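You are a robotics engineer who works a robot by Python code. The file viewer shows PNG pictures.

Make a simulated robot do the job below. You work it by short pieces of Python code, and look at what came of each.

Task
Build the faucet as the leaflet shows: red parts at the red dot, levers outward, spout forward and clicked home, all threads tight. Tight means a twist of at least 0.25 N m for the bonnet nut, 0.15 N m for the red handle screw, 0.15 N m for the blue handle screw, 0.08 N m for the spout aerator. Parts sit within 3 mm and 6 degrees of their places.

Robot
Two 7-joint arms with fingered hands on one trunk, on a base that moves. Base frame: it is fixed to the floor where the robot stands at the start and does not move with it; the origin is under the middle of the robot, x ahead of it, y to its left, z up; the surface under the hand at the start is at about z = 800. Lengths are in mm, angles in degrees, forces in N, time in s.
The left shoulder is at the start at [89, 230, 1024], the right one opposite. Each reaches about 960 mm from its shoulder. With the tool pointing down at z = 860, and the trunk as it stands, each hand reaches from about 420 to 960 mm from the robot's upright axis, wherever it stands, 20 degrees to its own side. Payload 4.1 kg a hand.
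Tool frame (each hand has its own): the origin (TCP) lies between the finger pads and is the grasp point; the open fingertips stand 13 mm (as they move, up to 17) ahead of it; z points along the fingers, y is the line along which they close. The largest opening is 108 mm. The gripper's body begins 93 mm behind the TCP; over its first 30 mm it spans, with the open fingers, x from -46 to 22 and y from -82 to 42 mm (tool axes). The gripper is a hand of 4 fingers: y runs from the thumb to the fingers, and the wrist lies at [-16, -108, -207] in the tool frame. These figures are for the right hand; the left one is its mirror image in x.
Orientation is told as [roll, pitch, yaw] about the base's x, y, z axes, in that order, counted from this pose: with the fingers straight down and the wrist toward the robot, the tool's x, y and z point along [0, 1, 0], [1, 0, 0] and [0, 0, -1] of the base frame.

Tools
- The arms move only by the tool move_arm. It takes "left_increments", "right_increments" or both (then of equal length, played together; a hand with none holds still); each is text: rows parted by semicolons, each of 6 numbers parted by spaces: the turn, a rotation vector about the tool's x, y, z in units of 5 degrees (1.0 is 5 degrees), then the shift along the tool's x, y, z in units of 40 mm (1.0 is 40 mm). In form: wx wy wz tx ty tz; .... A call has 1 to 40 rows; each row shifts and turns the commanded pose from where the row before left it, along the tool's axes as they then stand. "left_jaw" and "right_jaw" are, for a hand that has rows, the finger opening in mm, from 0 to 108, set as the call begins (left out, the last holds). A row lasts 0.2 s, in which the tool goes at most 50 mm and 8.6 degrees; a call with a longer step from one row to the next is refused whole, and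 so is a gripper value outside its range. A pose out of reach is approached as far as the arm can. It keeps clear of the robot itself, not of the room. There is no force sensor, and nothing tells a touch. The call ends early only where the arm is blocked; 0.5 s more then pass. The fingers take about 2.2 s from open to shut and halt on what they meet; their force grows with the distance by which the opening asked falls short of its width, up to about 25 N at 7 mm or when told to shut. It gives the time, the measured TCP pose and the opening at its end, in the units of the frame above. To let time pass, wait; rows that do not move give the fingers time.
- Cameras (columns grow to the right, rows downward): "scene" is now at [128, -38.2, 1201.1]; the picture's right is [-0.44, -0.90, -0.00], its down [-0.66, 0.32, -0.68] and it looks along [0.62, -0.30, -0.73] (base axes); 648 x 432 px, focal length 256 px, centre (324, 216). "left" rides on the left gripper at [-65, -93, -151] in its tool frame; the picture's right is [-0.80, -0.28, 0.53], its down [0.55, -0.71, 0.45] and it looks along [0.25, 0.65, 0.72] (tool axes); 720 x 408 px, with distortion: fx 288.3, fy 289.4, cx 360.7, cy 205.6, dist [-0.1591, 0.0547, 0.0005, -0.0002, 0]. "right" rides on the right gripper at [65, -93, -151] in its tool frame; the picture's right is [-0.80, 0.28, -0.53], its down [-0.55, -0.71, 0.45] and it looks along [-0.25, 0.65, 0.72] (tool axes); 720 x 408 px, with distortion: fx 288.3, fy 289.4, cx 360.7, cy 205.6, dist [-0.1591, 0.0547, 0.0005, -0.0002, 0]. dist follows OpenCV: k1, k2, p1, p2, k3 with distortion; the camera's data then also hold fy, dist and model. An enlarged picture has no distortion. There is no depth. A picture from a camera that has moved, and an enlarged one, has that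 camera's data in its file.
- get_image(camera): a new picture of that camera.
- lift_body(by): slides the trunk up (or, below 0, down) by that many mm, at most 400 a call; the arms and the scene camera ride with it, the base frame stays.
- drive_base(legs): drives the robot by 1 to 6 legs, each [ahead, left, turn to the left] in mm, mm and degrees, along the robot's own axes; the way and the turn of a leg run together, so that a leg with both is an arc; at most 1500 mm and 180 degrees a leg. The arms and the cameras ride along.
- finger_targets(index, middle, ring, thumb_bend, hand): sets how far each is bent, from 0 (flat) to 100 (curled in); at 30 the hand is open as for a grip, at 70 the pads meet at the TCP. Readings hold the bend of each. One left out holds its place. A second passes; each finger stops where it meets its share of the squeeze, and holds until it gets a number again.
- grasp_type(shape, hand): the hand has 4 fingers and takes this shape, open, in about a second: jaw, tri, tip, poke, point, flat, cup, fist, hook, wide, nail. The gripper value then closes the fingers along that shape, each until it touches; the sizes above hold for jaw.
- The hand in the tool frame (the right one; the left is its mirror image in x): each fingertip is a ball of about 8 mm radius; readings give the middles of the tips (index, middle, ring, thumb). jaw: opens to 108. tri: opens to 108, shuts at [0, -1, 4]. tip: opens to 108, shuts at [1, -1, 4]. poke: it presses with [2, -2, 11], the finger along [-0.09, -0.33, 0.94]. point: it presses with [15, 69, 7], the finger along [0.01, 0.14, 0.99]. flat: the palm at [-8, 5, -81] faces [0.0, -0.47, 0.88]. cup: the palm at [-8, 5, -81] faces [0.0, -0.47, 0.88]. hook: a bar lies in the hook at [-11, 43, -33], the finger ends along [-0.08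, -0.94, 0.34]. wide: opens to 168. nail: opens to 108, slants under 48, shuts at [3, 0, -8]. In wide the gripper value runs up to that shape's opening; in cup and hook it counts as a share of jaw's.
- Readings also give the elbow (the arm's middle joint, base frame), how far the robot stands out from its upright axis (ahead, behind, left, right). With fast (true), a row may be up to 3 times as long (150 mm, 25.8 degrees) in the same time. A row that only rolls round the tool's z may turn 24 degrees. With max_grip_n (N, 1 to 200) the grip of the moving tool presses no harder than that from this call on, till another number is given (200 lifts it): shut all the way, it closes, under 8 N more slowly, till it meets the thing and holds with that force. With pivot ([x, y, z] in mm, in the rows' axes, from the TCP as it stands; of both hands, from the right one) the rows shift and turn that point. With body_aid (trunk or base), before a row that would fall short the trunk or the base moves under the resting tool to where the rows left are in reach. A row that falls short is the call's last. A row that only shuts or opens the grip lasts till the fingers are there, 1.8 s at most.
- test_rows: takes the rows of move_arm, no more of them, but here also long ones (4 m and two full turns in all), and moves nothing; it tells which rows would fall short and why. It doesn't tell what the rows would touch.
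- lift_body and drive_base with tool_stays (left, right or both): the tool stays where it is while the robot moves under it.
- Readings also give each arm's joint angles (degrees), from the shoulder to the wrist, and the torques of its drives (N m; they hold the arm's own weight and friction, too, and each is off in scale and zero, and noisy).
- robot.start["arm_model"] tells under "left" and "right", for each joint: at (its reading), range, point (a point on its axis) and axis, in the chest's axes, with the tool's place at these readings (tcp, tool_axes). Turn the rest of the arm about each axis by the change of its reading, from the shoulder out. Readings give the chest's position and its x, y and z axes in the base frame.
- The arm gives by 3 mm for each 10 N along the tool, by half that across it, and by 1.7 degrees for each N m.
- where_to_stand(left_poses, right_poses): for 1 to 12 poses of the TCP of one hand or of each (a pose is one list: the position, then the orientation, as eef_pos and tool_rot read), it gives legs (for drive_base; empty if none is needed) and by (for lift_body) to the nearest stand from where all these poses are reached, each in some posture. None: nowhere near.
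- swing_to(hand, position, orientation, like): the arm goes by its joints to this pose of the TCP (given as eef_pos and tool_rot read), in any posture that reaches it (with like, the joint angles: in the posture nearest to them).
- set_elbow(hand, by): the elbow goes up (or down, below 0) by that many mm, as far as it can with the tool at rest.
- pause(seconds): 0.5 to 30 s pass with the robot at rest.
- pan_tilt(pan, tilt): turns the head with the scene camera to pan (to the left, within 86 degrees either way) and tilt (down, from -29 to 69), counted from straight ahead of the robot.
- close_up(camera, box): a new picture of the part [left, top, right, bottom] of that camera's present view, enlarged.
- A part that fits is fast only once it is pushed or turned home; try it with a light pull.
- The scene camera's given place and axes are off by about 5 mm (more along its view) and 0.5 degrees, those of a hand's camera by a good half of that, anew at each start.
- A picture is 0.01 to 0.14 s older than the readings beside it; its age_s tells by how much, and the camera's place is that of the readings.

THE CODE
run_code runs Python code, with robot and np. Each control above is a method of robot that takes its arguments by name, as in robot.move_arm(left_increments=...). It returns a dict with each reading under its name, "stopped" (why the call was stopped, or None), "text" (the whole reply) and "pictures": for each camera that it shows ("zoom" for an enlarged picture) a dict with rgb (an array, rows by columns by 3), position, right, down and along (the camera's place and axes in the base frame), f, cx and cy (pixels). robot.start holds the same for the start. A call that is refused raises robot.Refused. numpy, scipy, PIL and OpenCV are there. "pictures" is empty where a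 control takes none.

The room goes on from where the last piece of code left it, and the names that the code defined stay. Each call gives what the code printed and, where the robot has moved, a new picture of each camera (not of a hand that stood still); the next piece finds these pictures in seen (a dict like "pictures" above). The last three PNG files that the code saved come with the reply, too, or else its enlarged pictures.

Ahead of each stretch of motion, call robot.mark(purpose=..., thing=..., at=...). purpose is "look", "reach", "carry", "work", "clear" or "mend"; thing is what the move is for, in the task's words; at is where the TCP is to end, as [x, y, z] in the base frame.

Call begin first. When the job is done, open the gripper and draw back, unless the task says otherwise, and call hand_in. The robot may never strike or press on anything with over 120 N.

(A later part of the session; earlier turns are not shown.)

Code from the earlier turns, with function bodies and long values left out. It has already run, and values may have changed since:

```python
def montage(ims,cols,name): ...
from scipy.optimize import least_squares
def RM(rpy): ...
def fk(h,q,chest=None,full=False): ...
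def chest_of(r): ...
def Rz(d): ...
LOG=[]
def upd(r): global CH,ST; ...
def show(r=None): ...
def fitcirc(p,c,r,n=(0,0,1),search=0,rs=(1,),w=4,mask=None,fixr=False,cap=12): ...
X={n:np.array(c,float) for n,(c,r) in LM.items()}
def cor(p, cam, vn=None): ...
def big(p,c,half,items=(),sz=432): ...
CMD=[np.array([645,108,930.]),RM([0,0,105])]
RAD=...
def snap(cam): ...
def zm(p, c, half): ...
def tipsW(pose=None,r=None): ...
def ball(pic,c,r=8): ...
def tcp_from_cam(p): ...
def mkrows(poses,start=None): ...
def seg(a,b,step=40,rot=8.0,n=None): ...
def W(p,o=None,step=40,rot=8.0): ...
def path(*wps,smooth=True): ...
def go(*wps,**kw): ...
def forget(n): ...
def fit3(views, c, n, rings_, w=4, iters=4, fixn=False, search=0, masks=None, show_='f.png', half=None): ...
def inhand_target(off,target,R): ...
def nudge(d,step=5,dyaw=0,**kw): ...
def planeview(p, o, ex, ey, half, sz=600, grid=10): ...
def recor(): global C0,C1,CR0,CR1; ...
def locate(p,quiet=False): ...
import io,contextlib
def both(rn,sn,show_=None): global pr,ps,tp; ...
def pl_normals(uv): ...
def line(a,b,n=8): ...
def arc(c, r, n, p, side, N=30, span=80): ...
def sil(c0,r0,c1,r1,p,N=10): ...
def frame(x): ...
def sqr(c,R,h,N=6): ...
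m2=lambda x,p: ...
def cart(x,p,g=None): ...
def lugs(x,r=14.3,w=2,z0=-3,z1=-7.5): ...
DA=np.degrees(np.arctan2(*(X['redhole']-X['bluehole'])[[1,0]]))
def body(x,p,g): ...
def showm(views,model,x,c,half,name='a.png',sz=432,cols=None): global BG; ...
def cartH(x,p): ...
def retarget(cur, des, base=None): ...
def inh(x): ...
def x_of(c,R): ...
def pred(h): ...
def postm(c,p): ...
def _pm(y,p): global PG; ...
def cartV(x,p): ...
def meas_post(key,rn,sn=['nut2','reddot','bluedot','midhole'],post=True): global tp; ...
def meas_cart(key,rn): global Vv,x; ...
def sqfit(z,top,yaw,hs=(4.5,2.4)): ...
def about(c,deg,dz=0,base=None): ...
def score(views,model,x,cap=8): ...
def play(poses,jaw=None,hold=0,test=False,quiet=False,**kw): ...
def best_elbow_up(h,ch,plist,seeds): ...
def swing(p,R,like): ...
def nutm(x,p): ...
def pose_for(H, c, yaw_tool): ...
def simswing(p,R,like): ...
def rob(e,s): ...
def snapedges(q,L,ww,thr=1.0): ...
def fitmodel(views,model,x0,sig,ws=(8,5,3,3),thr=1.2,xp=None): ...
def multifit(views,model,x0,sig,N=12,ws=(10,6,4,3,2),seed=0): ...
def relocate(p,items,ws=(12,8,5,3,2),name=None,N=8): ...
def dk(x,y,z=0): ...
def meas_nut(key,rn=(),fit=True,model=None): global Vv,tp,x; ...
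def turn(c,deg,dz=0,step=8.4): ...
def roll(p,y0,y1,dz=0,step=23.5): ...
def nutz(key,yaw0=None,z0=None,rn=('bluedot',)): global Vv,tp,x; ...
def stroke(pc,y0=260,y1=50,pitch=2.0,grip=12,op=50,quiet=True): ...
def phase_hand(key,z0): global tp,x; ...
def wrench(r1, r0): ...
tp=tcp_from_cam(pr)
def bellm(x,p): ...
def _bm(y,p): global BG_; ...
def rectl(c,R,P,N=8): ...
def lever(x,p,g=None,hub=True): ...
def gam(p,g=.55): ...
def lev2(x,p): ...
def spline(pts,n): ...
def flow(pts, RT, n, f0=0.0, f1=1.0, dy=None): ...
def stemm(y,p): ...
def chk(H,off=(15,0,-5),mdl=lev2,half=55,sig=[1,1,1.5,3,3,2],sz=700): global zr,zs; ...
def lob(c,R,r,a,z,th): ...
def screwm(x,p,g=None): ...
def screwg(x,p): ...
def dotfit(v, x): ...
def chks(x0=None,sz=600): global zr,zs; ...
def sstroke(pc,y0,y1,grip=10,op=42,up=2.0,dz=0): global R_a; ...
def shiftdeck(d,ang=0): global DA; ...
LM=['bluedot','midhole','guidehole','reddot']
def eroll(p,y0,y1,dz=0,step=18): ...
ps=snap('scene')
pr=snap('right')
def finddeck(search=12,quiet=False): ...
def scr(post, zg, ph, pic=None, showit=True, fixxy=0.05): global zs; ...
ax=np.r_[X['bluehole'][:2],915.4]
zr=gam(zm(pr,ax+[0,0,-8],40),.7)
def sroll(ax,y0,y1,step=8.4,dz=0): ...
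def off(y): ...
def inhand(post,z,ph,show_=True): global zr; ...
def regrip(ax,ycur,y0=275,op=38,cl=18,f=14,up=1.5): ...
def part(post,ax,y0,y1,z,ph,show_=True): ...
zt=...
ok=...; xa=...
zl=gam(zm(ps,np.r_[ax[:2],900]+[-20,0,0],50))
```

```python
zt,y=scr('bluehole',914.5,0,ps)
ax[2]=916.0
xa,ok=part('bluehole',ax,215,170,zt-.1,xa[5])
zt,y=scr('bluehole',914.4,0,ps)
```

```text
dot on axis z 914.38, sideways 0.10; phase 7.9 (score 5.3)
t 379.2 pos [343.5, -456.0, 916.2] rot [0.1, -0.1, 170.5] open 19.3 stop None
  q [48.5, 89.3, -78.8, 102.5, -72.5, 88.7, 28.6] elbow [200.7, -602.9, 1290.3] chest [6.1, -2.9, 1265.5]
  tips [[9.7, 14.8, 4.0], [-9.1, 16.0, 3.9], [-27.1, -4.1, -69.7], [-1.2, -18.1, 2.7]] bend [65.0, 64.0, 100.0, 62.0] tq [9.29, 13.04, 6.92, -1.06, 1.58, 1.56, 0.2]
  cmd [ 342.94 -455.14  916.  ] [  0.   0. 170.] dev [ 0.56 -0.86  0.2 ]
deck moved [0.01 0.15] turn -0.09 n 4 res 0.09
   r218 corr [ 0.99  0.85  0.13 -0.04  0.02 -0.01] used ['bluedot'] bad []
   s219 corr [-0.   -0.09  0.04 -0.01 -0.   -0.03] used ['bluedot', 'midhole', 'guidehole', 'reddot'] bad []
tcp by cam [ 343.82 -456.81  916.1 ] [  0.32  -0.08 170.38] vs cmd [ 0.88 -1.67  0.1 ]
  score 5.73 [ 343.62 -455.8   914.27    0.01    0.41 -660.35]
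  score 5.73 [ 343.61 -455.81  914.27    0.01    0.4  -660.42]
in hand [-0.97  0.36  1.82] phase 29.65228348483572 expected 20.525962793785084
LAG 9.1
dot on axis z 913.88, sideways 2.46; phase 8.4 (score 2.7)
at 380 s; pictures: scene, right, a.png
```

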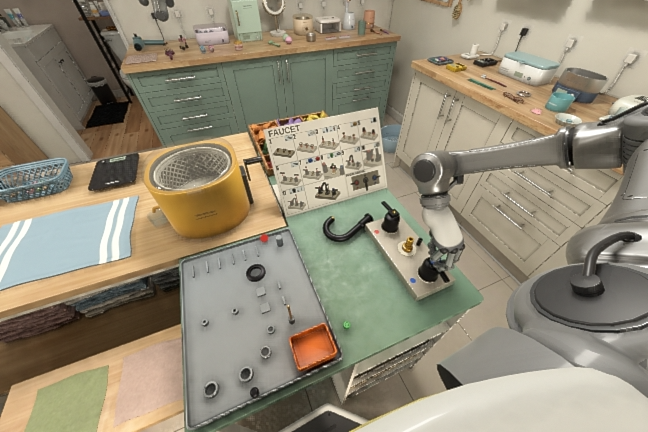

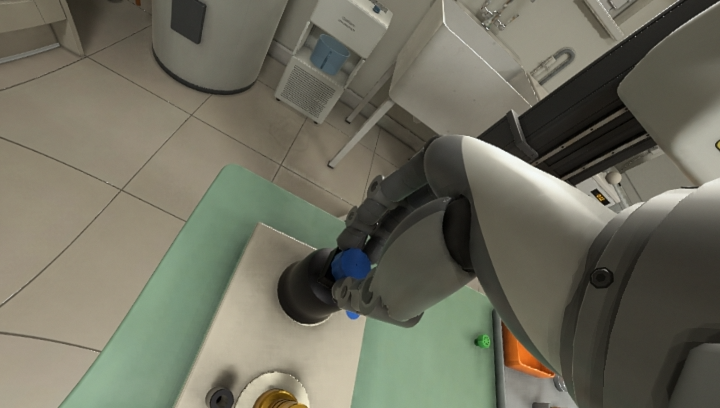

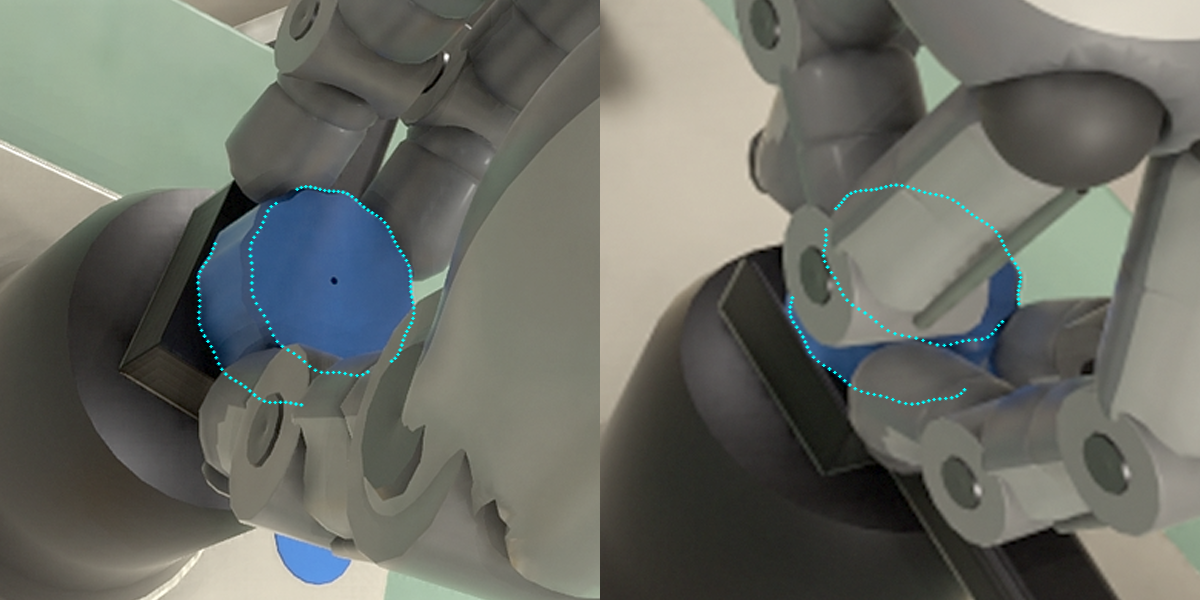

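```python
ax[2]=915.6
play([(ax-off(170),RM([0,0,170]))],jaw=14,hold=2,max_grip_n=25)
r0=ST
play(sroll(ax,170,150,step=5)); m=finddeck()
ph=xa[5]; xa=inhand('bluehole',914.2,ph-10); print('turned',(ph-xa[5]+5)%30-5)
```

```text
t 381.1 pos [343.2, -455.9, 916.3] rot [0.2, -0.2, 170.4] open 17.7 stop None
  q [48.5, 89.3, -78.8, 102.4, -72.5, 88.8, 28.7] elbow [201.8, -600.6, 1288.5] chest [5.9, -2.9, 1265.5]
  tips [[9.7, 14.8, 4.0], [-9.8, 15.2, 4.2], [-26.8, -4.4, -70.6], [-1.2, -18.1, 2.7]] bend [65.0, 65.0, 100.0, 62.0] tq [9.3, 11.67, 7.2, -0.57, 1.83, 0.91, -0.03]
  cmd [ 342.94 -455.14  915.6 ] [  0.   0. 170.] dev [ 0.26 -0.76  0.7 ]
t 382.5 pos [341.4, -458.8, 916.3] rot [0.4, -0.1, 150.4] open 16.9 stop None
  q [46.3, 92.4, -80.3, 100.4, -62.6, 81.0, 37.6] elbow [179.5, -610.0, 1300.8] chest [5.1, -3.5, 1266.9]
  tips [[9.0, 12.7, 3.6], [-10.3, 16.4, 4.8], [-26.8, -4.4, -70.6], [-1.0, -18.7, 3.0]] bend [67.0, 65.0, 100.0, 63.0] tq [9.26, 10.52, 7.89, 0.21, 2.37, 0.29, -0.21]
  cmd [ 343.01 -455.1   915.6 ] [  0.   0. 150.] dev [-1.61 -3.7   0.7 ]
deck moved [-0.08  0.47] turn -0.24 n 4 res 0.13
   s222 corr [-0.03 -0.12  0.07 -0.01  0.01 -0.05] used ['bluedot', 'midhole', 'guidehole', 'reddot'] bad [('bluedot', array([ 2.6, -0.7]))]
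tcp by cam [ 341.34 -457.82  916.47] [  0.5   -0.2  150.39] vs cmd [-1.68 -2.71  0.87]
  score 5.23 [ 342.77 -455.14  914.44    0.15    0.22 -675.19]
  score 5.23 [ 342.78 -455.15  914.44    0.15    0.22 -675.3 ]
in hand [-3.05  0.07  2.01] phase 14.805622446730354 expected 19.65228348483572
turned 14.846661038105367
at 382 s; pictures: scene, right, a.png
```

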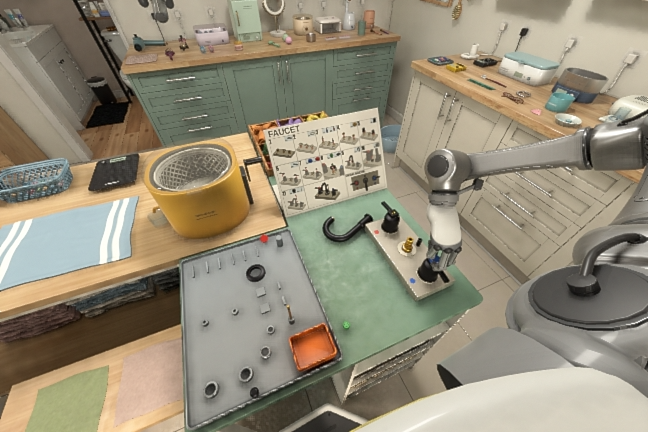

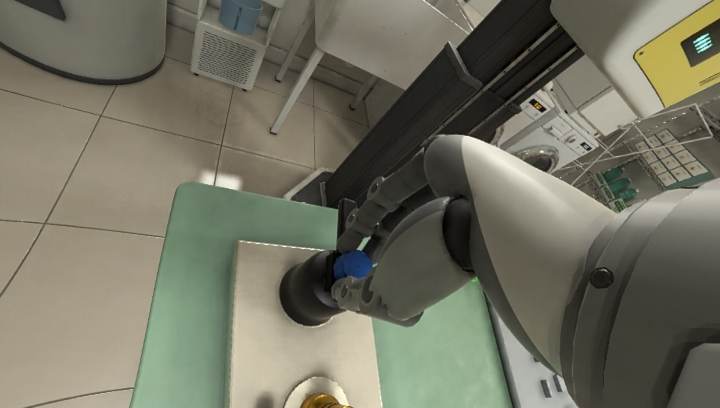

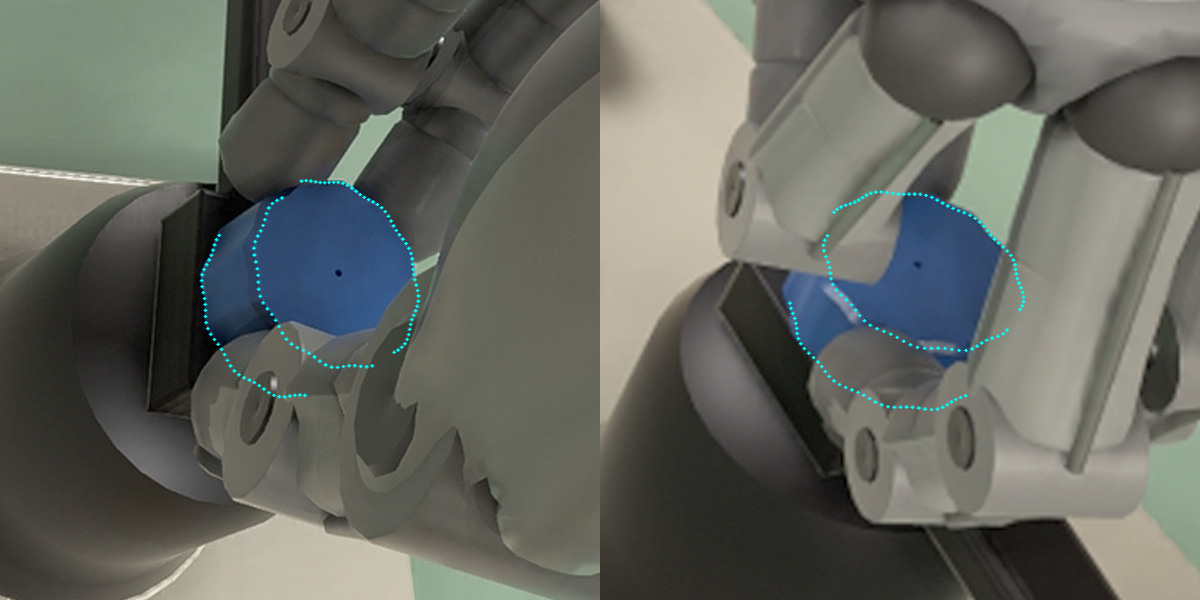

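```python
p,R,P,Ax=fk('right',ST['right_joint angles'],None,True)
for j in (4,5,6): print(j+1,'axis in tool',(R.T@Ax[j]).round(3),'point',(R.T@(P[j]-p)).round(1))
rows=[]
for l in LOG:
    if 'right_joint torques' not in l: continue
    p,R,P,Ax=fk('right',l['right_joint angles'],chest_of(l),True); g=np.array([0,0,-1.])
    rows.append((l['time_s'],[[Ax[j]@np.cross((p-P[j])/1000,g)]+[Ax[j]@np.cross(R[:,k],g)*.1 for k in range(3)]+[Ax[j]@np.cross((P[5]-P[j])/1000,g),1] for j in range(7)],l['right_joint torques']))
T_=np.array([r[0] for r in rows]); A_=np.array([r[1] for r in rows]); B_=np.array([r[2] for r in rows])
GM={}
for j in (4,5,6):
    s=least_squares(lambda w:np.r_[A_[:,j]@w-B_[:,j],w*1e-3],np.zeros(6),loss='cauchy',f_scale=.06); GM[j]=s.x
    e=B_[:,j]-A_[:,j]@s.x; print(j+1,s.x.round(2),'mad',np.median(abs(e)).round(3))
def wr(l):
    p,R,P,Ax=fk('right',l['right_joint angles'],chest_of(l),True); g=np.array([0,0,-1.])
    e=np.array([l['right_joint torques'][j]-np.array([Ax[j]@np.cross((p-P[j])/1000,g)]+[Ax[j]@np.cross(R[:,k],g)*.1 for k in range(3)]+[Ax[j]@np.cross((P[5]-P[j])/1000,g),1])@GM[j] for j in (4,5,6)])
    J=np.array([np.r_[R.T@np.cross(Ax[j],(p-P[j])/1000),Ax[j]@R[:,2]] for j in (4,5,6)])
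    sg=np.array([.1,.1,.035]); A=np.vstack([J/sg[:,None],np.diag([1/30,1/30,1/5,1/3])]); w=np.linalg.lstsq(A,np.r_[e/sg,0,0,0,0],rcond=None)[0]
    return e,w,np.sqrt(np.diag(np.linalg.inv(A.T@A)))
for l in LOG:
    if l['time_s']>318 or 165<l['time_s']<180: 
        e,w,s=wr(l); print(l['time_s'],round(l['right_tool_rot'][2]),l['right_opening'],'res',e.round(2),'F,Mz',w.round(2),'sd',s[3].round(2))
```

```text
5 axis in tool [-0.6  -0.53  0.6 ] point [ 170.7  -20.8 -316.9]
6 axis in tool [-0.79  0.49 -0.37] point [ -16.3 -108.2 -207.1]
7 axis in tool [-0.   0.6  0.8] point [ -16.3  -75.1 -163. ]
5 [-7.15  0.41 -0.4   0.37 -7.92  0.11] mad 0.073
6 [-4.54  0.55 -2.9  -0.58  0.    0.09] mad 0.078
7 [ 0.26 -2.81 -1.51  1.13 58.98 -0.17] mad 0.036
165.6 170 50.1 res [ 0.08 -0.03  0.01] F,Mz [-0.29 -0.03 -0.    0.02] sd 0.07
167.1 170 31.5 res [0.05 0.12 0.03] F,Mz [-0.07  0.68 -0.01  0.03] sd 0.07
168.4 125 30.4 res [0.26 0.17 0.04] F,Mz [-0.6   1.67 -0.04  0.05] sd 0.06
169.8 85 30.2 res [0.09 0.52 0.11] F,Mz [ 1.18  2.57 -0.06  0.04] sd 0.05
171.1 45 29.6 res [0.05 0.59 0.17] F,Mz [ 1.34  3.21 -0.07  0.09] sd 0.05
174.0 165 49.6 res [-0.04  0.01  0.01] F,Mz [ 0.22 -0.04  0.    0.  ] sd 0.07
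176.3 125 30.3 res [ 0.52 -0.51 -0.07] F,Mz [-3.02 -0.43 -0.01  0.06] sd 0.06
177.6 86 28.2 res [ 1.05 -0.73  0.25] F,Mz [-4.49  2.2  -0.07  0.49] sd 0.05
179.1 61 25.7 res [-0.07  1.37  0.78] F,Mz [8.55 0.76 0.   0.55] sd 0.05
318.1 -160 16.2 res [-0.08 -0.04  0.03] F,Mz [ 0.39 -0.23  0.01  0.02] sd 0.08
319.6 -160 15.0 res [ 0.35 -0.17 -0.12] F,Mz [-1.66 -0.63  0.   -0.06] sd 0.08
320.3 -160 14.9 res [ 0.27 -0.65 -0.14] F,Mz [-1.3  -3.01  0.04 -0.06] sd 0.08
322.4 45 16.2 res [-0.19 -1.53 -0.02] F,Mz [  4.3  -14.46   0.29   0.01] sd 0.06
326.8 -85 41.9 res [ 0.   -0.02  0.03] F,Mz [ 0.13 -0.07  0.    0.03] sd 0.08
328.2 -85 20.1 res [ 0.07 -0.35  0.06] F,Mz [ 0.86 -1.43  0.02  0.06] sd 0.08
331.6 75 11.0 res [-0.74 -0.25 -0.01] F,Mz [ 2.55 -6.45  0.16 -0.03] sd 0.05
333.9 75 0.0 res [ 0.06  0.1  -0.01] F,Mz [-0.1   0.95 -0.02 -0.02] sd 0.05
337.4 -85 42.1 res [ 0.01 -0.1   0.01] F,Mz [ 0.21 -0.4   0.    0.  ] sd 0.08
339.7 -85 21.9 res [-0.18  0.34  0.02] F,Mz [-0.2   1.72 -0.02  0.  ] sd 0.08
341.8 -145 20.5 res [-0.51 -0.07  0.04] F,Mz [ 2.1  -0.6   0.02 -0.04] sd 0.08
344.2 140 19.5 res [-0.01  0.47 -0.  ] F,Mz [ 0.93  1.98 -0.04 -0.08] sd 0.06
346.3 75 19.5 res [-0.    0.28  0.08] F,Mz [ 1.11  0.76 -0.02  0.03] sd 0.04
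350.4 -85 38.5 res [-0.05  0.05  0.03] F,Mz [ 0.13  0.3  -0.    0.02] sd 0.08
352.1 -85 20.8 res [-0.54  0.23  0.11] F,Mz [ 1.43  2.04 -0.02  0.03] sd 0.08
354.8 -175 19.5 res [0.1  0.33 0.02] F,Mz [-0.08  1.76 -0.03 -0.  ] sd 0.07
358.1 75 19.6 res [0.02 0.13 0.03] F,Mz [ 0.39  0.57 -0.01  0.01] sd 0.04
362.1 -85 36.3 res [ 0.08 -0.12 -0.01] F,Mz [-0.02 -0.63  0.01 -0.01] sd 0.08
363.6 -85 20.8 res [-0.4   0.31  0.1 ] F,Mz [ 0.74  2.07 -0.02  0.05] sd 0.08
366.3 -175 18.8 res [0.04 0.38 0.06] F,Mz [ 0.31  1.9  -0.03  0.03] sd 0.07
369.8 75 19.8 res [ 0.34 -0.05 -0.02] F,Mz [-1.59  2.8  -0.07  0.  ] sd 0.04
373.9 -85 39.3 res [-0.02  0.    0.04] F,Mz [ 0.16  0.05 -0.    0.04] sd 0.08
375.4 -85 20.3 res [-0.44  0.3   0.08] F,Mz [ 0.82  2.12 -0.02  0.02] sd 0.08
377.5 -145 19.5 res [-0.77  0.59  0.16] F,Mz [ 3.29  2.52 -0.02  0.  ] sd 0.08
379.2 170 19.3 res [0.37 0.77 0.2 ] F,Mz [ 0.18  4.46 -0.09  0.17] sd 0.07
381.1 170 17.7 res [ 0.62  0.12 -0.03] F,Mz [-2.23  2.1  -0.05  0.03] sd 0.07
382.5 150 16.9 res [ 1.12 -0.44 -0.21] F,Mz [-5.34  1.87 -0.06 -0.04] sd 0.06
at 382 s; pictures: none, as the robot has not moved
```

```python
m=finddeck(); shiftdeck(*m)
ax=np.r_[X['bluehole'][:2],915.0]
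def sroll(ax,y0,y1,step=8.4,dz=0,bx=0.4):
    n=int(np.ceil(abs(y1-y0)/step)); ys=[y0+(y1-y0)*k/n for k in range(1,n+1)]
    return [(ax-off(y)+[0,0,dz*(k+1)/n]-bx*RM([0,0,y])[:,0],RM([0,0,y])) for k,y in enumerate(ys)]
def part(post,ax,y0,y1,z,ph,show_=True,step=8.4):
    play(sroll(ax,y0,y1,step),quiet=True); e,w,s=wr(ST); m=finddeck()
    with contextlib.redirect_stdout(io.StringIO()): xa=inhand(post,z,ph-(y0-y1),show_)
    lag=(xa[5]-(ph-(y0-y1))+6)%30-6; h=inh(xa)[0]
    print('yaw',y1,'rot',ST['right_tool_rot'],'LAG %.1f'%lag,'in hand',h.round(2),'z %.2f'%xa[2],'F',w[:2].round(1),'Mz %.2f'%w[3],'open',ST['right_opening'],'t',ST['time_s'])
    ok=(m is None or np.abs(m[0]).max()<.5) and abs(h[0]+.5)<2 and abs(lag)<7 and w[3]<.12
    return xa,ok
regrip(ax,150,cl=17.5,f=16)
with contextlib.redirect_stdout(io.StringIO()): xa=inhand('bluehole',914.25,xa[5],False)
print(inh(xa)[0],xa[5]%30)
ycur=275
for y1 in (230,185):
    xa,ok=part('bluehole',ax,ycur,y1,xa[2]-.12,xa[5]); ycur=y1
    if not ok: break
```

```text
deck moved [-0.08  0.47] turn -0.24 n 4 res 0.14
[1.02 1.03 0.55] 14.919041659112736
deck moved [-0.02 -0.1 ] turn -0.00 n 4 res 0.13
yaw 230 rot [0.0, -0.1, -129.8] LAG 4.5 in hand [ 1.49 -0.19  0.86] z 914.18 F [-1.5 -0.1] Mz 0.03 open 19.0 t 389.1
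deck moved [-1.36  3.95] turn -2.06 n 3 res 0.63
yaw 185 rot [0.3, -0.5, -174.4] LAG -3.4 in hand [-2.22 -1.55  0.7 ] z 914.10 F [-11.6  -2. ] Mz 0.13 open 20.4 t 392.1
at 396 s; pictures: scene, right, a.png
```

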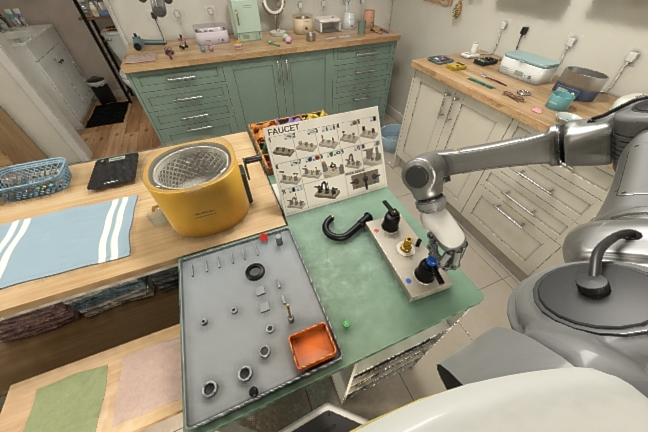

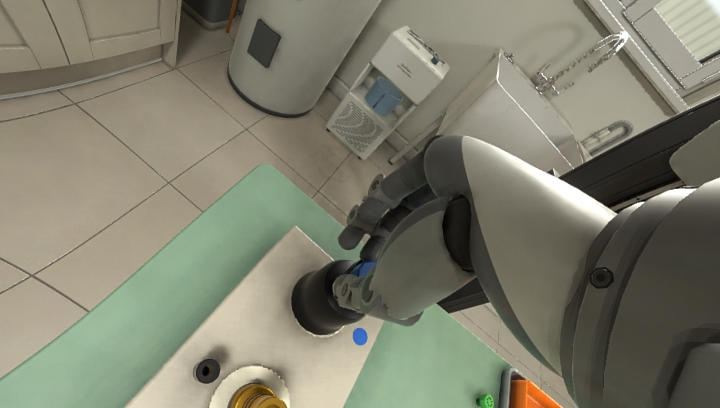

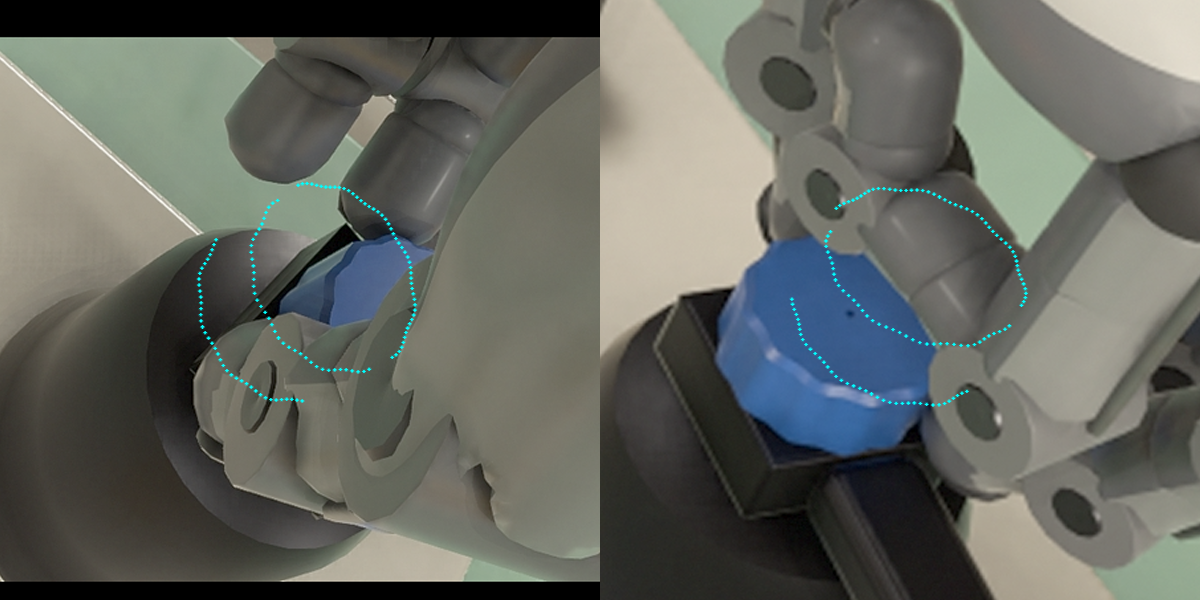

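```python
for k in range(2):
    m=finddeck(24); shiftdeck(*m)
print(DA,X['bluehole'],'total shift of centre',X['midhole'][:2]-[425.11,-475.82]); show()
both(LM,LM)
c=np.r_[X['bluehole'][:2],905]
zs=gam(zm(ps,c+[-18,0,0],48),.6); zr=gam(zm(pr,c+[-5,0,0],40),.6)
xl=multifit([zs],lever,[*c[:2],901.8,0,0,180+DA-4],[.3,.3,.4,2,1,5],N=10); print('lever vs deck',xl[5]-180-DA)
T=tipsW(tp); print(T, 'rel',T[:,:2]-c[:2])
montage([big(v,c+[-12,0,0],42,[np.concatenate(lever(xl,v))]+[ball(v,t) for t in T[[0,1,3]]],750)['img'] for v in (zr,zs)],2,'a.png')
```

```text
deck moved [-1.83  7.05] turn -3.71 n 3 res 0.14
deck moved [0.01 0.02] turn 0.00 n 4 res 0.10
-6.4774999225216146 [ 342.33 -441.78  867.03] total shift of centre [11.66 23.31]
t 392.1 pos [341.7, -458.1, 915.3] rot [0.3, -0.5, -174.4] open 20.4 stop None
  q [52.2, 88.1, -80.8, 105.7, -79.5, 93.1, 21.3] elbow [211.6, -597.9, 1289.2] chest [5.6, -4.5, 1260.6]
  tips [[8.9, 10.7, 2.7], [-6.9, 23.1, 5.3], [-27.0, -5.0, -71.0], [-0.6, -18.3, 3.1]] bend [70.0, 57.0, 100.0, 62.0] tq [10.27, 7.17, 8.29, 1.39, 3.62, -0.54, -0.36]
   r234 corr [ 0.42 -0.02  1.27  0.05 -0.01 -0.06] used ['bluedot', 'guidehole'] bad []
   s235 corr [ 0.01 -0.02 -0.02 -0.   -0.   -0.  ] used ['bluedot', 'midhole', 'guidehole', 'reddot'] bad []
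tcp by cam [ 341.07 -457.54  914.33] [   0.28   -0.47 -174.52] vs cmd [-1.72 -3.64 -0.67]
  score 4.83 [ 342.3  -442.21  902.25   -2.5     0.36  164.69]
  score 4.82 [ 342.29 -442.2   902.23   -2.37    0.36  164.63]
lever vs deck -8.827817528185678
[[ 331.24 -467.44  911.76]
 [ 317.37 -452.91  909.19]
 [ 344.02 -429.79  985.15]
 [ 359.2  -455.22  911.08]] rel [[-11.09 -25.66]
 [-24.96 -11.13]
 [  1.68  11.99]
 [ 16.87 -13.44]]
at 396 s; pictures: a.png
```

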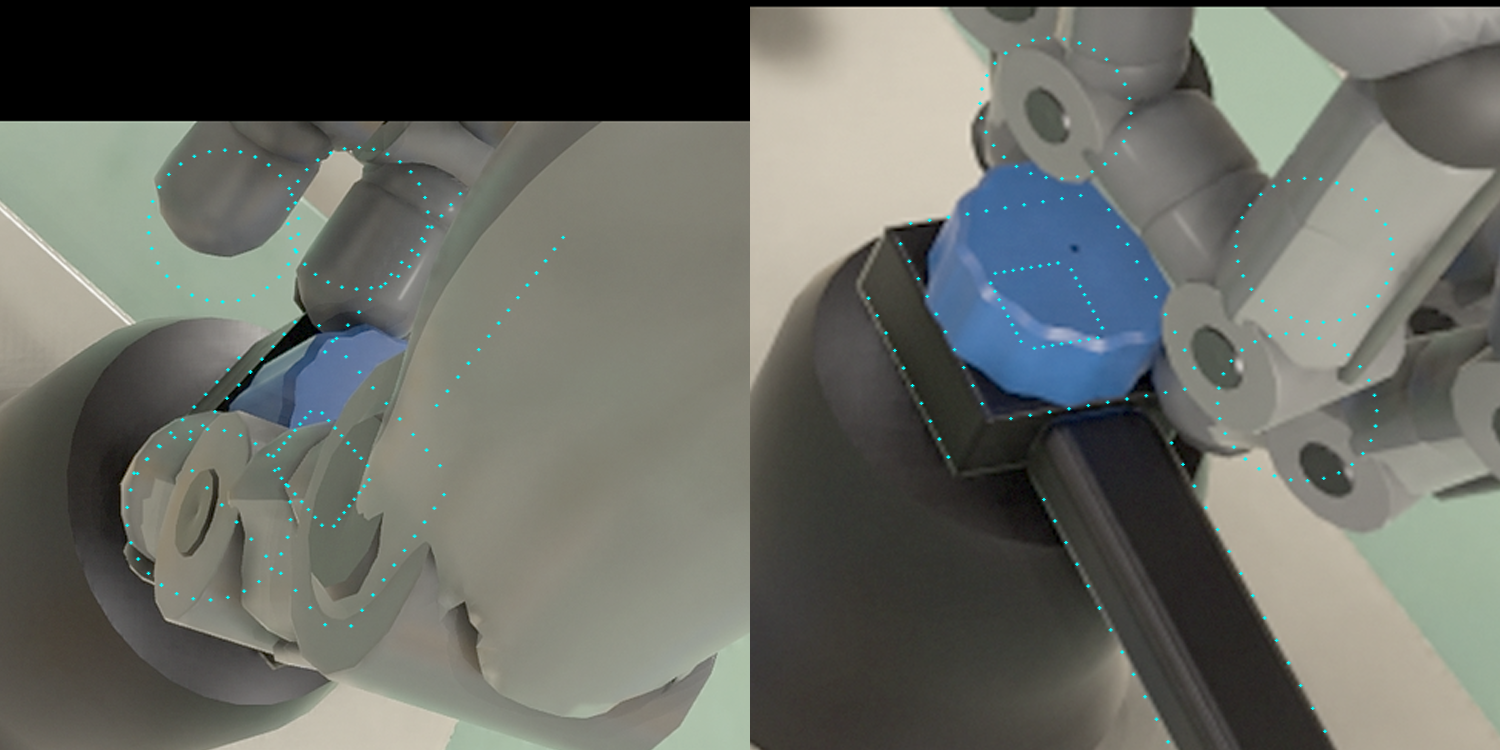

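```python
robot.mark(purpose='mend',thing='blue handle screw',at=[342,-445,935])
p0=CMD[0].copy()
play([tuple(CMD)]+path(W(p0+[0,0,5],190,step=5),W(p0+[0,3,20],200,step=15)),jaw=40)
for k in range(2):
    m=finddeck(24); shiftdeck(*m)
print(DA,X['bluehole'])
both(LM,LM)
c=np.r_[X['bluehole'][:2],905]
zs=gam(zm(ps,c+[-18,0,0],48),.6); zr=gam(zm(pr,c+[-5,0,0],40),.6)
xl=multifit([zs,zr],lev2,[*c[:2],901.8,0,0,180+DA-6],[.3,.3,.4,2,1,4],N=10); print('lever vs deck',xl[5]-180-DA)
xs=multifit([zs,zr],screwm,[*c[:2],914.1,0,0,10],[.3,.3,.4,.5,.5,9],N=10)
montage([big(v,c+[-12,0,0],42,[np.concatenate(lev2(xl,v)+screwm(xs,v))],750)['img'] for v in (zr,zs)],2,'a.png')
```

```text
t 397.6 pos [342.7, -451.5, 934.7] rot [-0.3, 0.1, -159.7] open 40.5 stop None
  q [54.8, 88.5, -79.9, 111.4, -85.2, 97.1, 14.2] elbow [214.9, -596.5, 1292.4] chest [5.0, -3.5, 1261.0]
  tips [[10.2, 27.2, 3.9], [-8.9, 28.1, 3.4], [-26.7, -8.4, -59.5], [-1.9, -28.3, 2.7]] bend [55.0, 55.0, 95.0, 55.0] tq [10.9, 9.96, 7.23, -1.44, 1.05, 0.91, -0.01]
  cmd [ 342.78 -450.91  935.  ] [   0.    0. -160.] dev [-0.08 -0.59 -0.3 ]
deck moved [-0.04 -0.2 ] turn -0.03 n 4 res 0.17
deck moved [-0.01  0.04] turn -0.03 n 4 res 0.14
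-6.54481762250712 [ 342.3  -441.82  867.03]
   r238 corr [ 0.94  0.11  0.19 -0.04 -0.03 -0.01] used ['bluedot', 'midhole', 'guidehole'] bad []
   s239 corr [ 0.01  0.02 -0.01  0.    0.    0.  ] used ['bluedot', 'midhole', 'guidehole', 'reddot'] bad []
tcp by cam [ 342.42 -451.33  935.13] [  -0.2     0.11 -159.78] vs cmd [-0.37 -0.43  0.13]
  score 4.50 [ 342.13 -442.    902.76    0.48   -0.93  163.65]
  score 4.47 [ 342.08 -441.97  902.72    0.52   -0.99  163.67]
lever vs deck -9.801070072229768
  score 6.49 [ 342.28 -441.87  913.91    0.18   -0.03    0.96]
  score 6.49 [ 342.28 -441.88  913.9     0.18   -0.05   30.89]
at 398 s; pictures: scene, right, a.png
```

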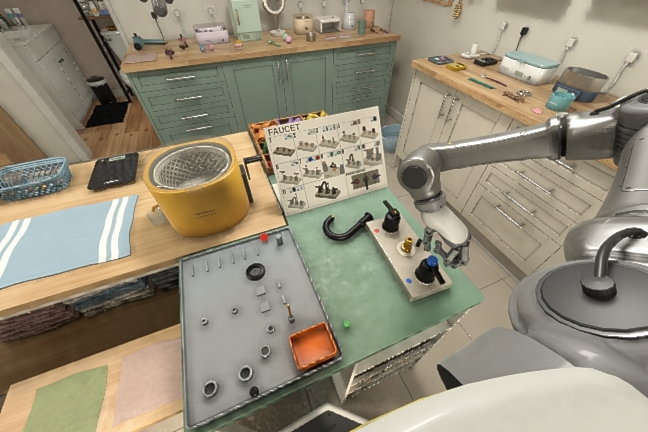

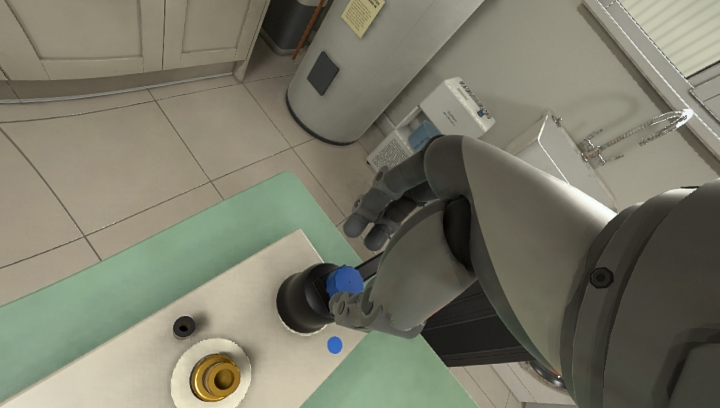

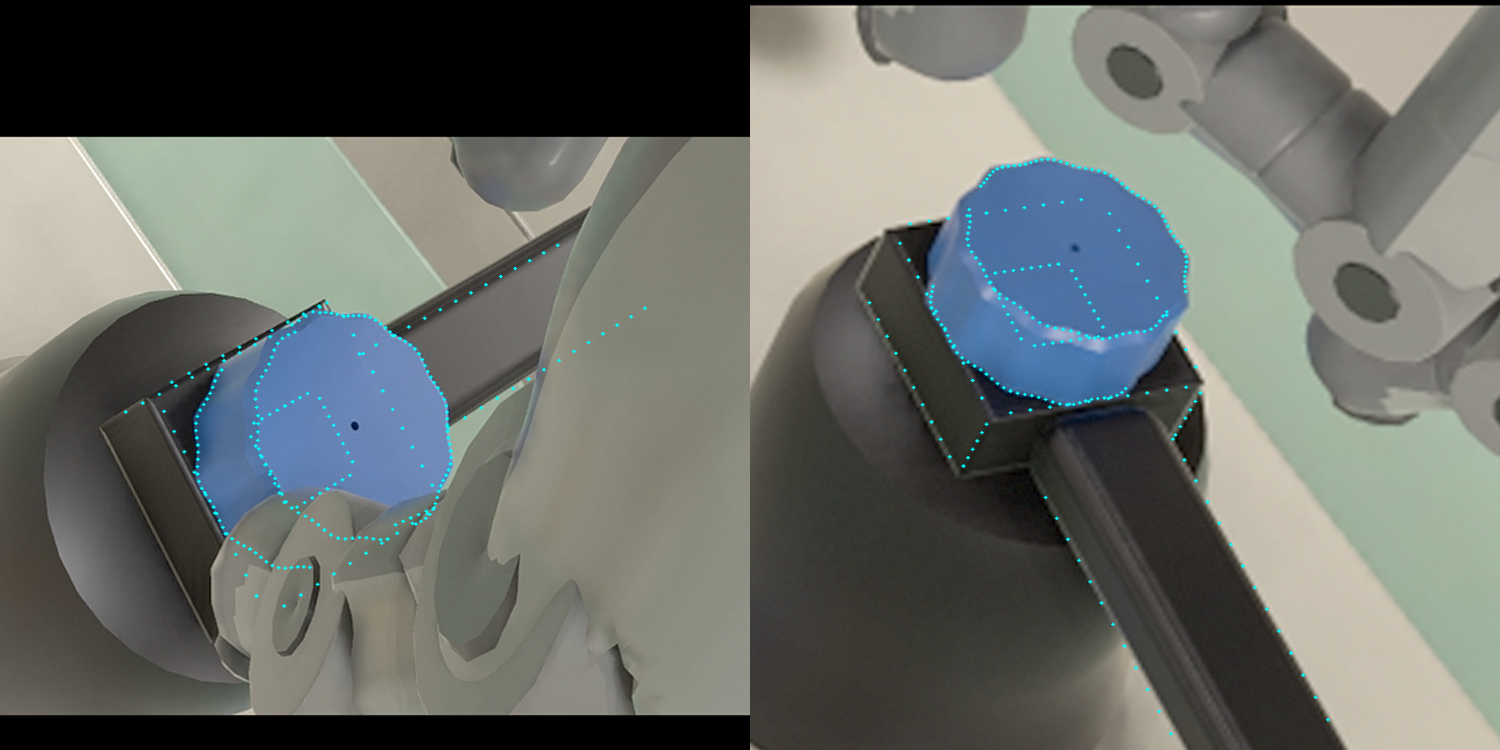

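```python
zt,y=scr('bluehole',914,0,ps); ph0=y[5]%30
def uv(az): return np.array([np.cos(np.radians(az)),np.sin(np.radians(az)),0])
A0=180+DA; yw=A0+90; Rw=RM([0,0,yw]); cB=np.r_[X['bluehole'][:2],0]
def thumb_at(az,gap): 
    t=cB+48*uv(az)+(14.5+gap)*uv(az-90)+[0,0,897.6]; return t-Rw@np.array([-1.9,-28.3,2.7])-off(yw)
ps_,pe_=thumb_at(163.7,5),thumb_at(A0-1,-.5); print(ps_,pe_)
robot.mark(purpose='mend',thing='lever',at=pe_.round(1).tolist())
P=flow([ps_+[14,-3,33],ps_+[1,0,22],ps_],Rw,11,0,.75)+seg((ps_,Rw),(pe_,Rw),step=2.5)
play(P)
def lchk(post,A,name='a.png',a0=0,zt=914):
    global zs,zr
    m=finddeck(); 
    if m is not None and (np.abs(m[0]).max()>.25 or abs(m[1])>.12): shiftdeck(*m)
    both(LM,LM); c=np.r_[X[post][:2],905]; A=A+DA
    zs=gam(zm(ps,c+20*uv(A),52),.6); zr=gam(zm(pr,c+20*uv(A),52),.6)
    xl=multifit([zs,zr],lev2,[*c[:2],902,0,0,A+a0],[.3,.3,.4,1.5,1,4],N=10); print('lever vs deck %.1f'%(xl[5]-A))
    xs=multifit([zs,zr],screwm,[*c[:2],zt,0,0,10],[.3,.3,.4,.5,.5,9],N=10); print('screw phase vs deck %.1f'%((xs[5]-DA)%30))
    montage([big(v,c+18*uv(A),45,[np.concatenate(lev2(xl,v)+screwm(xs,v))],650)['img'] for v in (zr,zs)],2,name); return xl,xs
print('screw phase vs deck before',(xs[5]-DA)%30); print(wr(ST)[1])
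xl,xs=lchk('bluehole',180,a0=-2)
```

```text
dot on axis z 914.13, sideways 0.00; phase 0.6 (score 7.4)
[ 299.55 -438.2   900.3 ] [ 294.4  -450.21  900.3 ]
max step 9.0 max rot 7.69
t 401.2 pos [295.7, -449.7, 899.2] rot [0.0, -0.1, -96.5] open 40.6 stop None
  q [51.5, 89.6, -86.4, 136.4, -126.4, 95.9, -16.1] elbow [204.3, -602.2, 1293.2] chest [4.6, -4.1, 1267.1]
  tips [[10.2, 27.2, 3.9], [-8.9, 28.1, 3.4], [-26.7, -8.4, -59.5], [-1.9, -28.3, 2.7]] bend [55.0, 55.0, 95.0, 55.0] tq [7.49, 10.04, 5.17, 0.3, 0.63, 0.81, -0.04]
  cmd [ 294.4  -450.21  900.3 ] [  0.     0.   -96.54] dev [ 1.3   0.51 -1.1 ]
screw phase vs deck before 7.506049278983321
[ 0.04 -0.09  0.   -0.05]
deck moved [ 0.02 -0.03] turn 0.04 n 3 res 0.09
   r241 corr [-0.    0.51 -0.01 -0.02  0.01  0.02] used ['bluedot', 'midhole', 'guidehole'] bad []
   s242 corr [0.   0.03 0.   0.   0.   0.01] used ['bluedot', 'midhole', 'reddot'] bad []
tcp by cam [ 294.61 -449.69  900.35] [ -0.03   0.05 -96.51] vs cmd [0.21 0.52 0.05]
  score 3.67 [ 341.86 -442.4   901.82    2.96    1.93  171.45]
  score 3.66 [ 341.86 -442.4   901.83    2.92    1.93  171.46]
lever vs deck -2.0
  score 3.77 [ 342.13 -441.35  913.94   -0.11    0.61    0.17]
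  score 3.76 [ 342.11 -441.35  913.92   -0.19    0.71    0.51]
screw phase vs deck 6.7
at 401 s; pictures: scene, right, a.png
```

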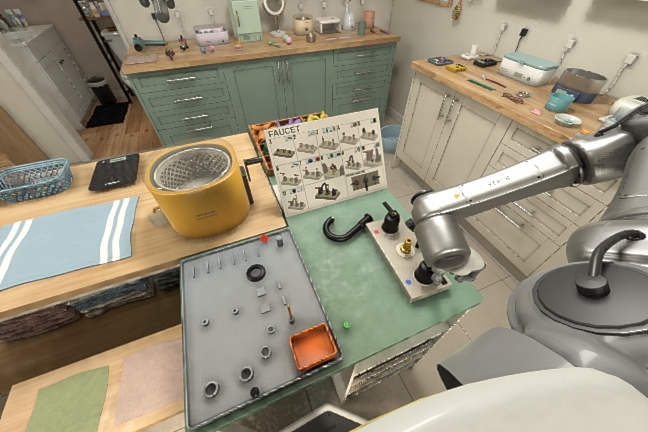

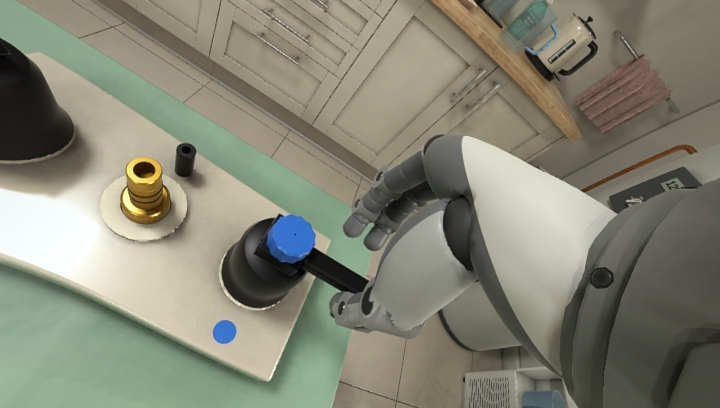

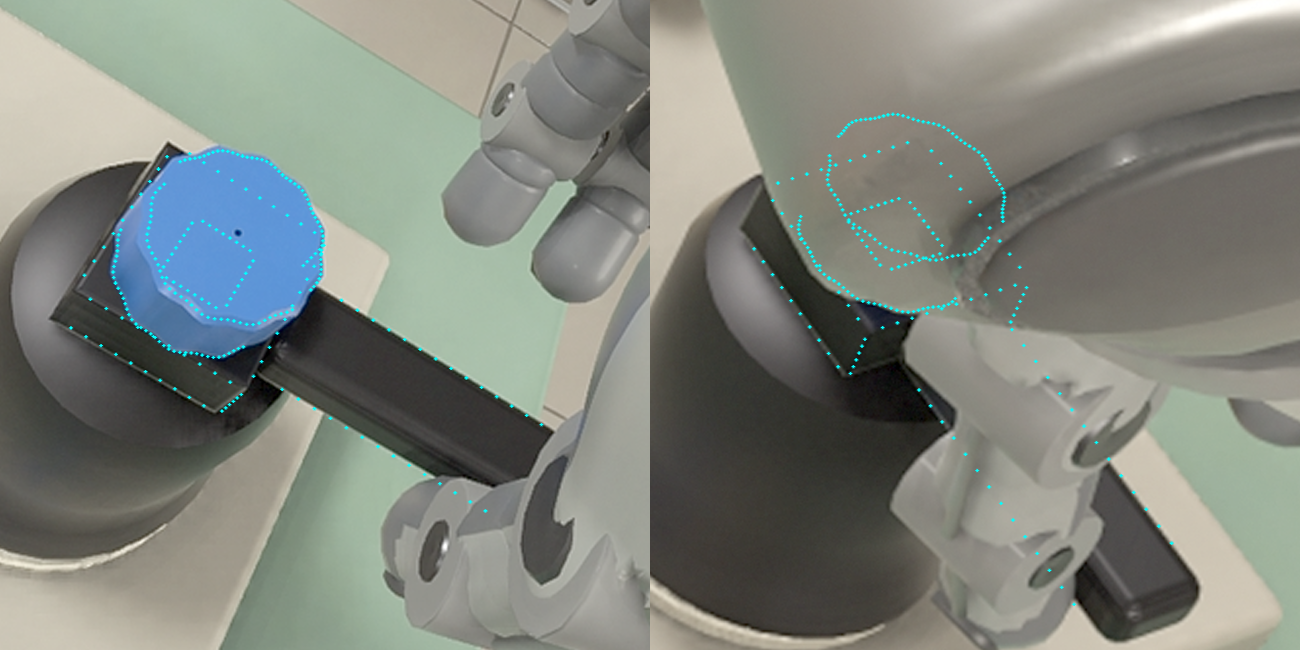

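```python
ax=np.r_[X['bluehole'][:2],916.2]; p0=CMD[0].copy(); R1=RM([0,0,283]); p1=ax-off(283)+0.3*R1[:,0]
play([(p0+1.4*uv(A0+90),Rw)],quiet=True)
robot.mark(purpose='work',thing='blue handle screw',at=p1.round(1).tolist())
play(flow([p0+[1,2,12],p0+[12,3,30],p1+[-6,0,17],p1],R1,9),quiet=True)
play([],jaw=17.5,hold=2,max_grip_n=16,quiet=True)
def sroll(ax,y0,y1,step=8.4,dz=0,bx=-0.3):
    n=int(np.ceil(abs(y1-y0)/step)); ys=[y0+(y1-y0)*k/n for k in range(1,n+1)]
    return [(ax-off(y)+[0,0,dz*(k+1)/n]-bx*RM([0,0,y])[:,0],RM([0,0,y])) for k,y in enumerate(ys)]
with contextlib.redirect_stdout(io.StringIO()): xa=inhand('bluehole',914.05,xs[5],False)
print(inh(xa)[0],xa[5]%30,wr(ST)[1])
ycur=283
for y1 in (268,253):
    xa,ok=part('bluehole',ax,ycur,y1,914.0,xa[5],step=7.5); ycur=y1
    if not ok: break
```

```text
max step 12.8 max rot 2.17
[1.14 1.05 1.77] 0.7372811757553676 [-0.17  3.15 -0.03  0.04]
deck moved [-0.9  -0.23] turn -0.31 n 4 res 2.02
yaw 268 rot [-0.1, 0.2, -91.8] LAG 1.2 in hand [1.15 0.77 2.19] z 914.01 F [0.2 2.4] Mz -0.02 open 20.4 t 406.5
at 407 s; pictures: scene, right, a.png
```

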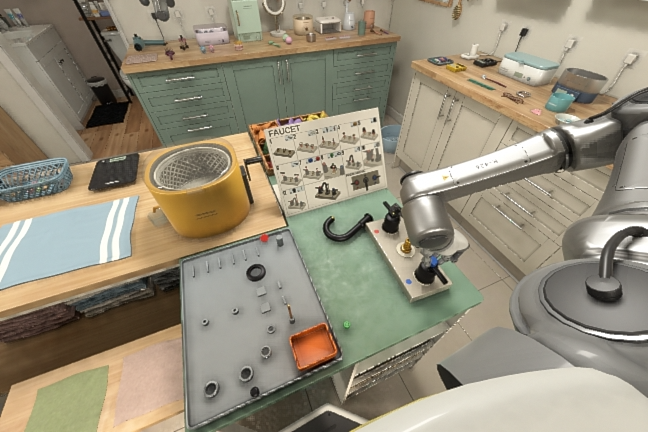

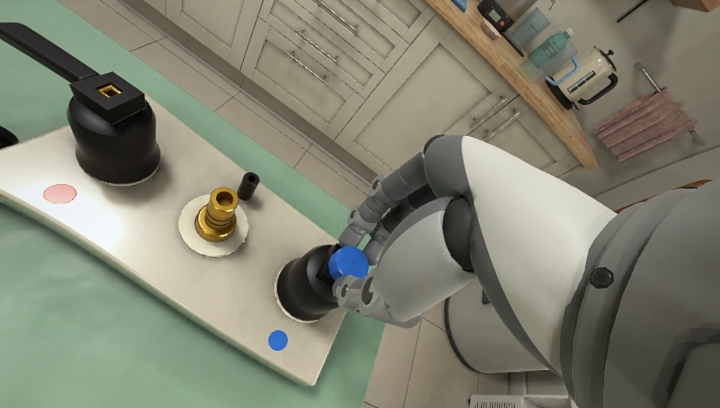

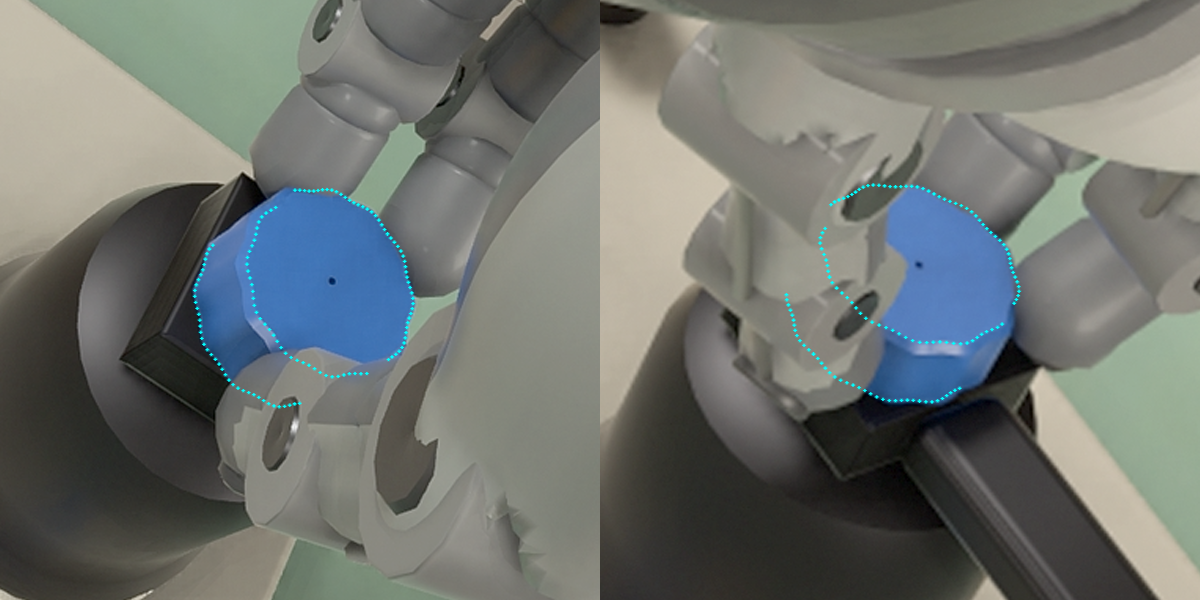

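```python
def finddeck(search=12,quiet=False):
    pp=snap('scene'); A=[];B=[]
    for n in LM:
        z=zm(pp,X[n],RAD[n]*2.4); f=fitcirc(z,X[n],RAD[n],search=search)
        if f['n']>=40 and abs(f['r']-RAD[n])<.25: A.append(X[n][:2]); B.append(f['c'][:2])
    import itertools
    A0_=np.array(A);B0_=np.array(B); c=X['midhole'][:2]
    for k in range(len(A),1,-1):
        out=[]
        for I in itertools.combinations(range(len(A0_)),k):
            A=A0_[list(I)];B=B0_[list(I)]; a=A-A.mean(0); b=B-B.mean(0); ang=np.degrees(np.arctan2((a[:,0]*b[:,1]-a[:,1]*b[:,0]).sum(),(a*b).sum()))
            if np.ptp(A[:,0])<50: ang=0
            R2=Rz(ang)[:2,:2]; d=B.mean(0)-(c+R2@(A.mean(0)-c)); out.append((np.abs((A-c)@R2.T+c+d-B).max(),d,ang))
        res,d,ang=min(out,key=lambda o:o[0])
        if res<.3: print('deck moved',d.round(2),'turn %.2f'%ang,'n',k,'res %.2f'%res); return d,ang
    print('deck: not found',len(A0_)); return None
for y1 in (248,228):
    xa,ok=part('bluehole',ax,ycur,y1,xa[2]-.05,xa[5],step=7); ycur=y1
    if not ok: break
```

```text
deck moved [0.08 0.1 ] turn 0.07 n 3 res 0.15
yaw 248 rot [0.0, 0.1, -111.9] LAG 1.4 in hand [1.   0.92 2.68] z 913.95 F [2.2 1.6] Mz 0.08 open 19.4 t 407.6
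deck moved [ 0.1  -0.09] turn 0.04 n 3 res 0.04
yaw 228 rot [-0.2, 0.2, -131.8] LAG 0.1 in hand [0.96 0.67 2.73] z 913.93 F [2.2 2.1] Mz 0.03 open 19.8 t 408.7
at 409 s; pictures: scene, right, a.png
```

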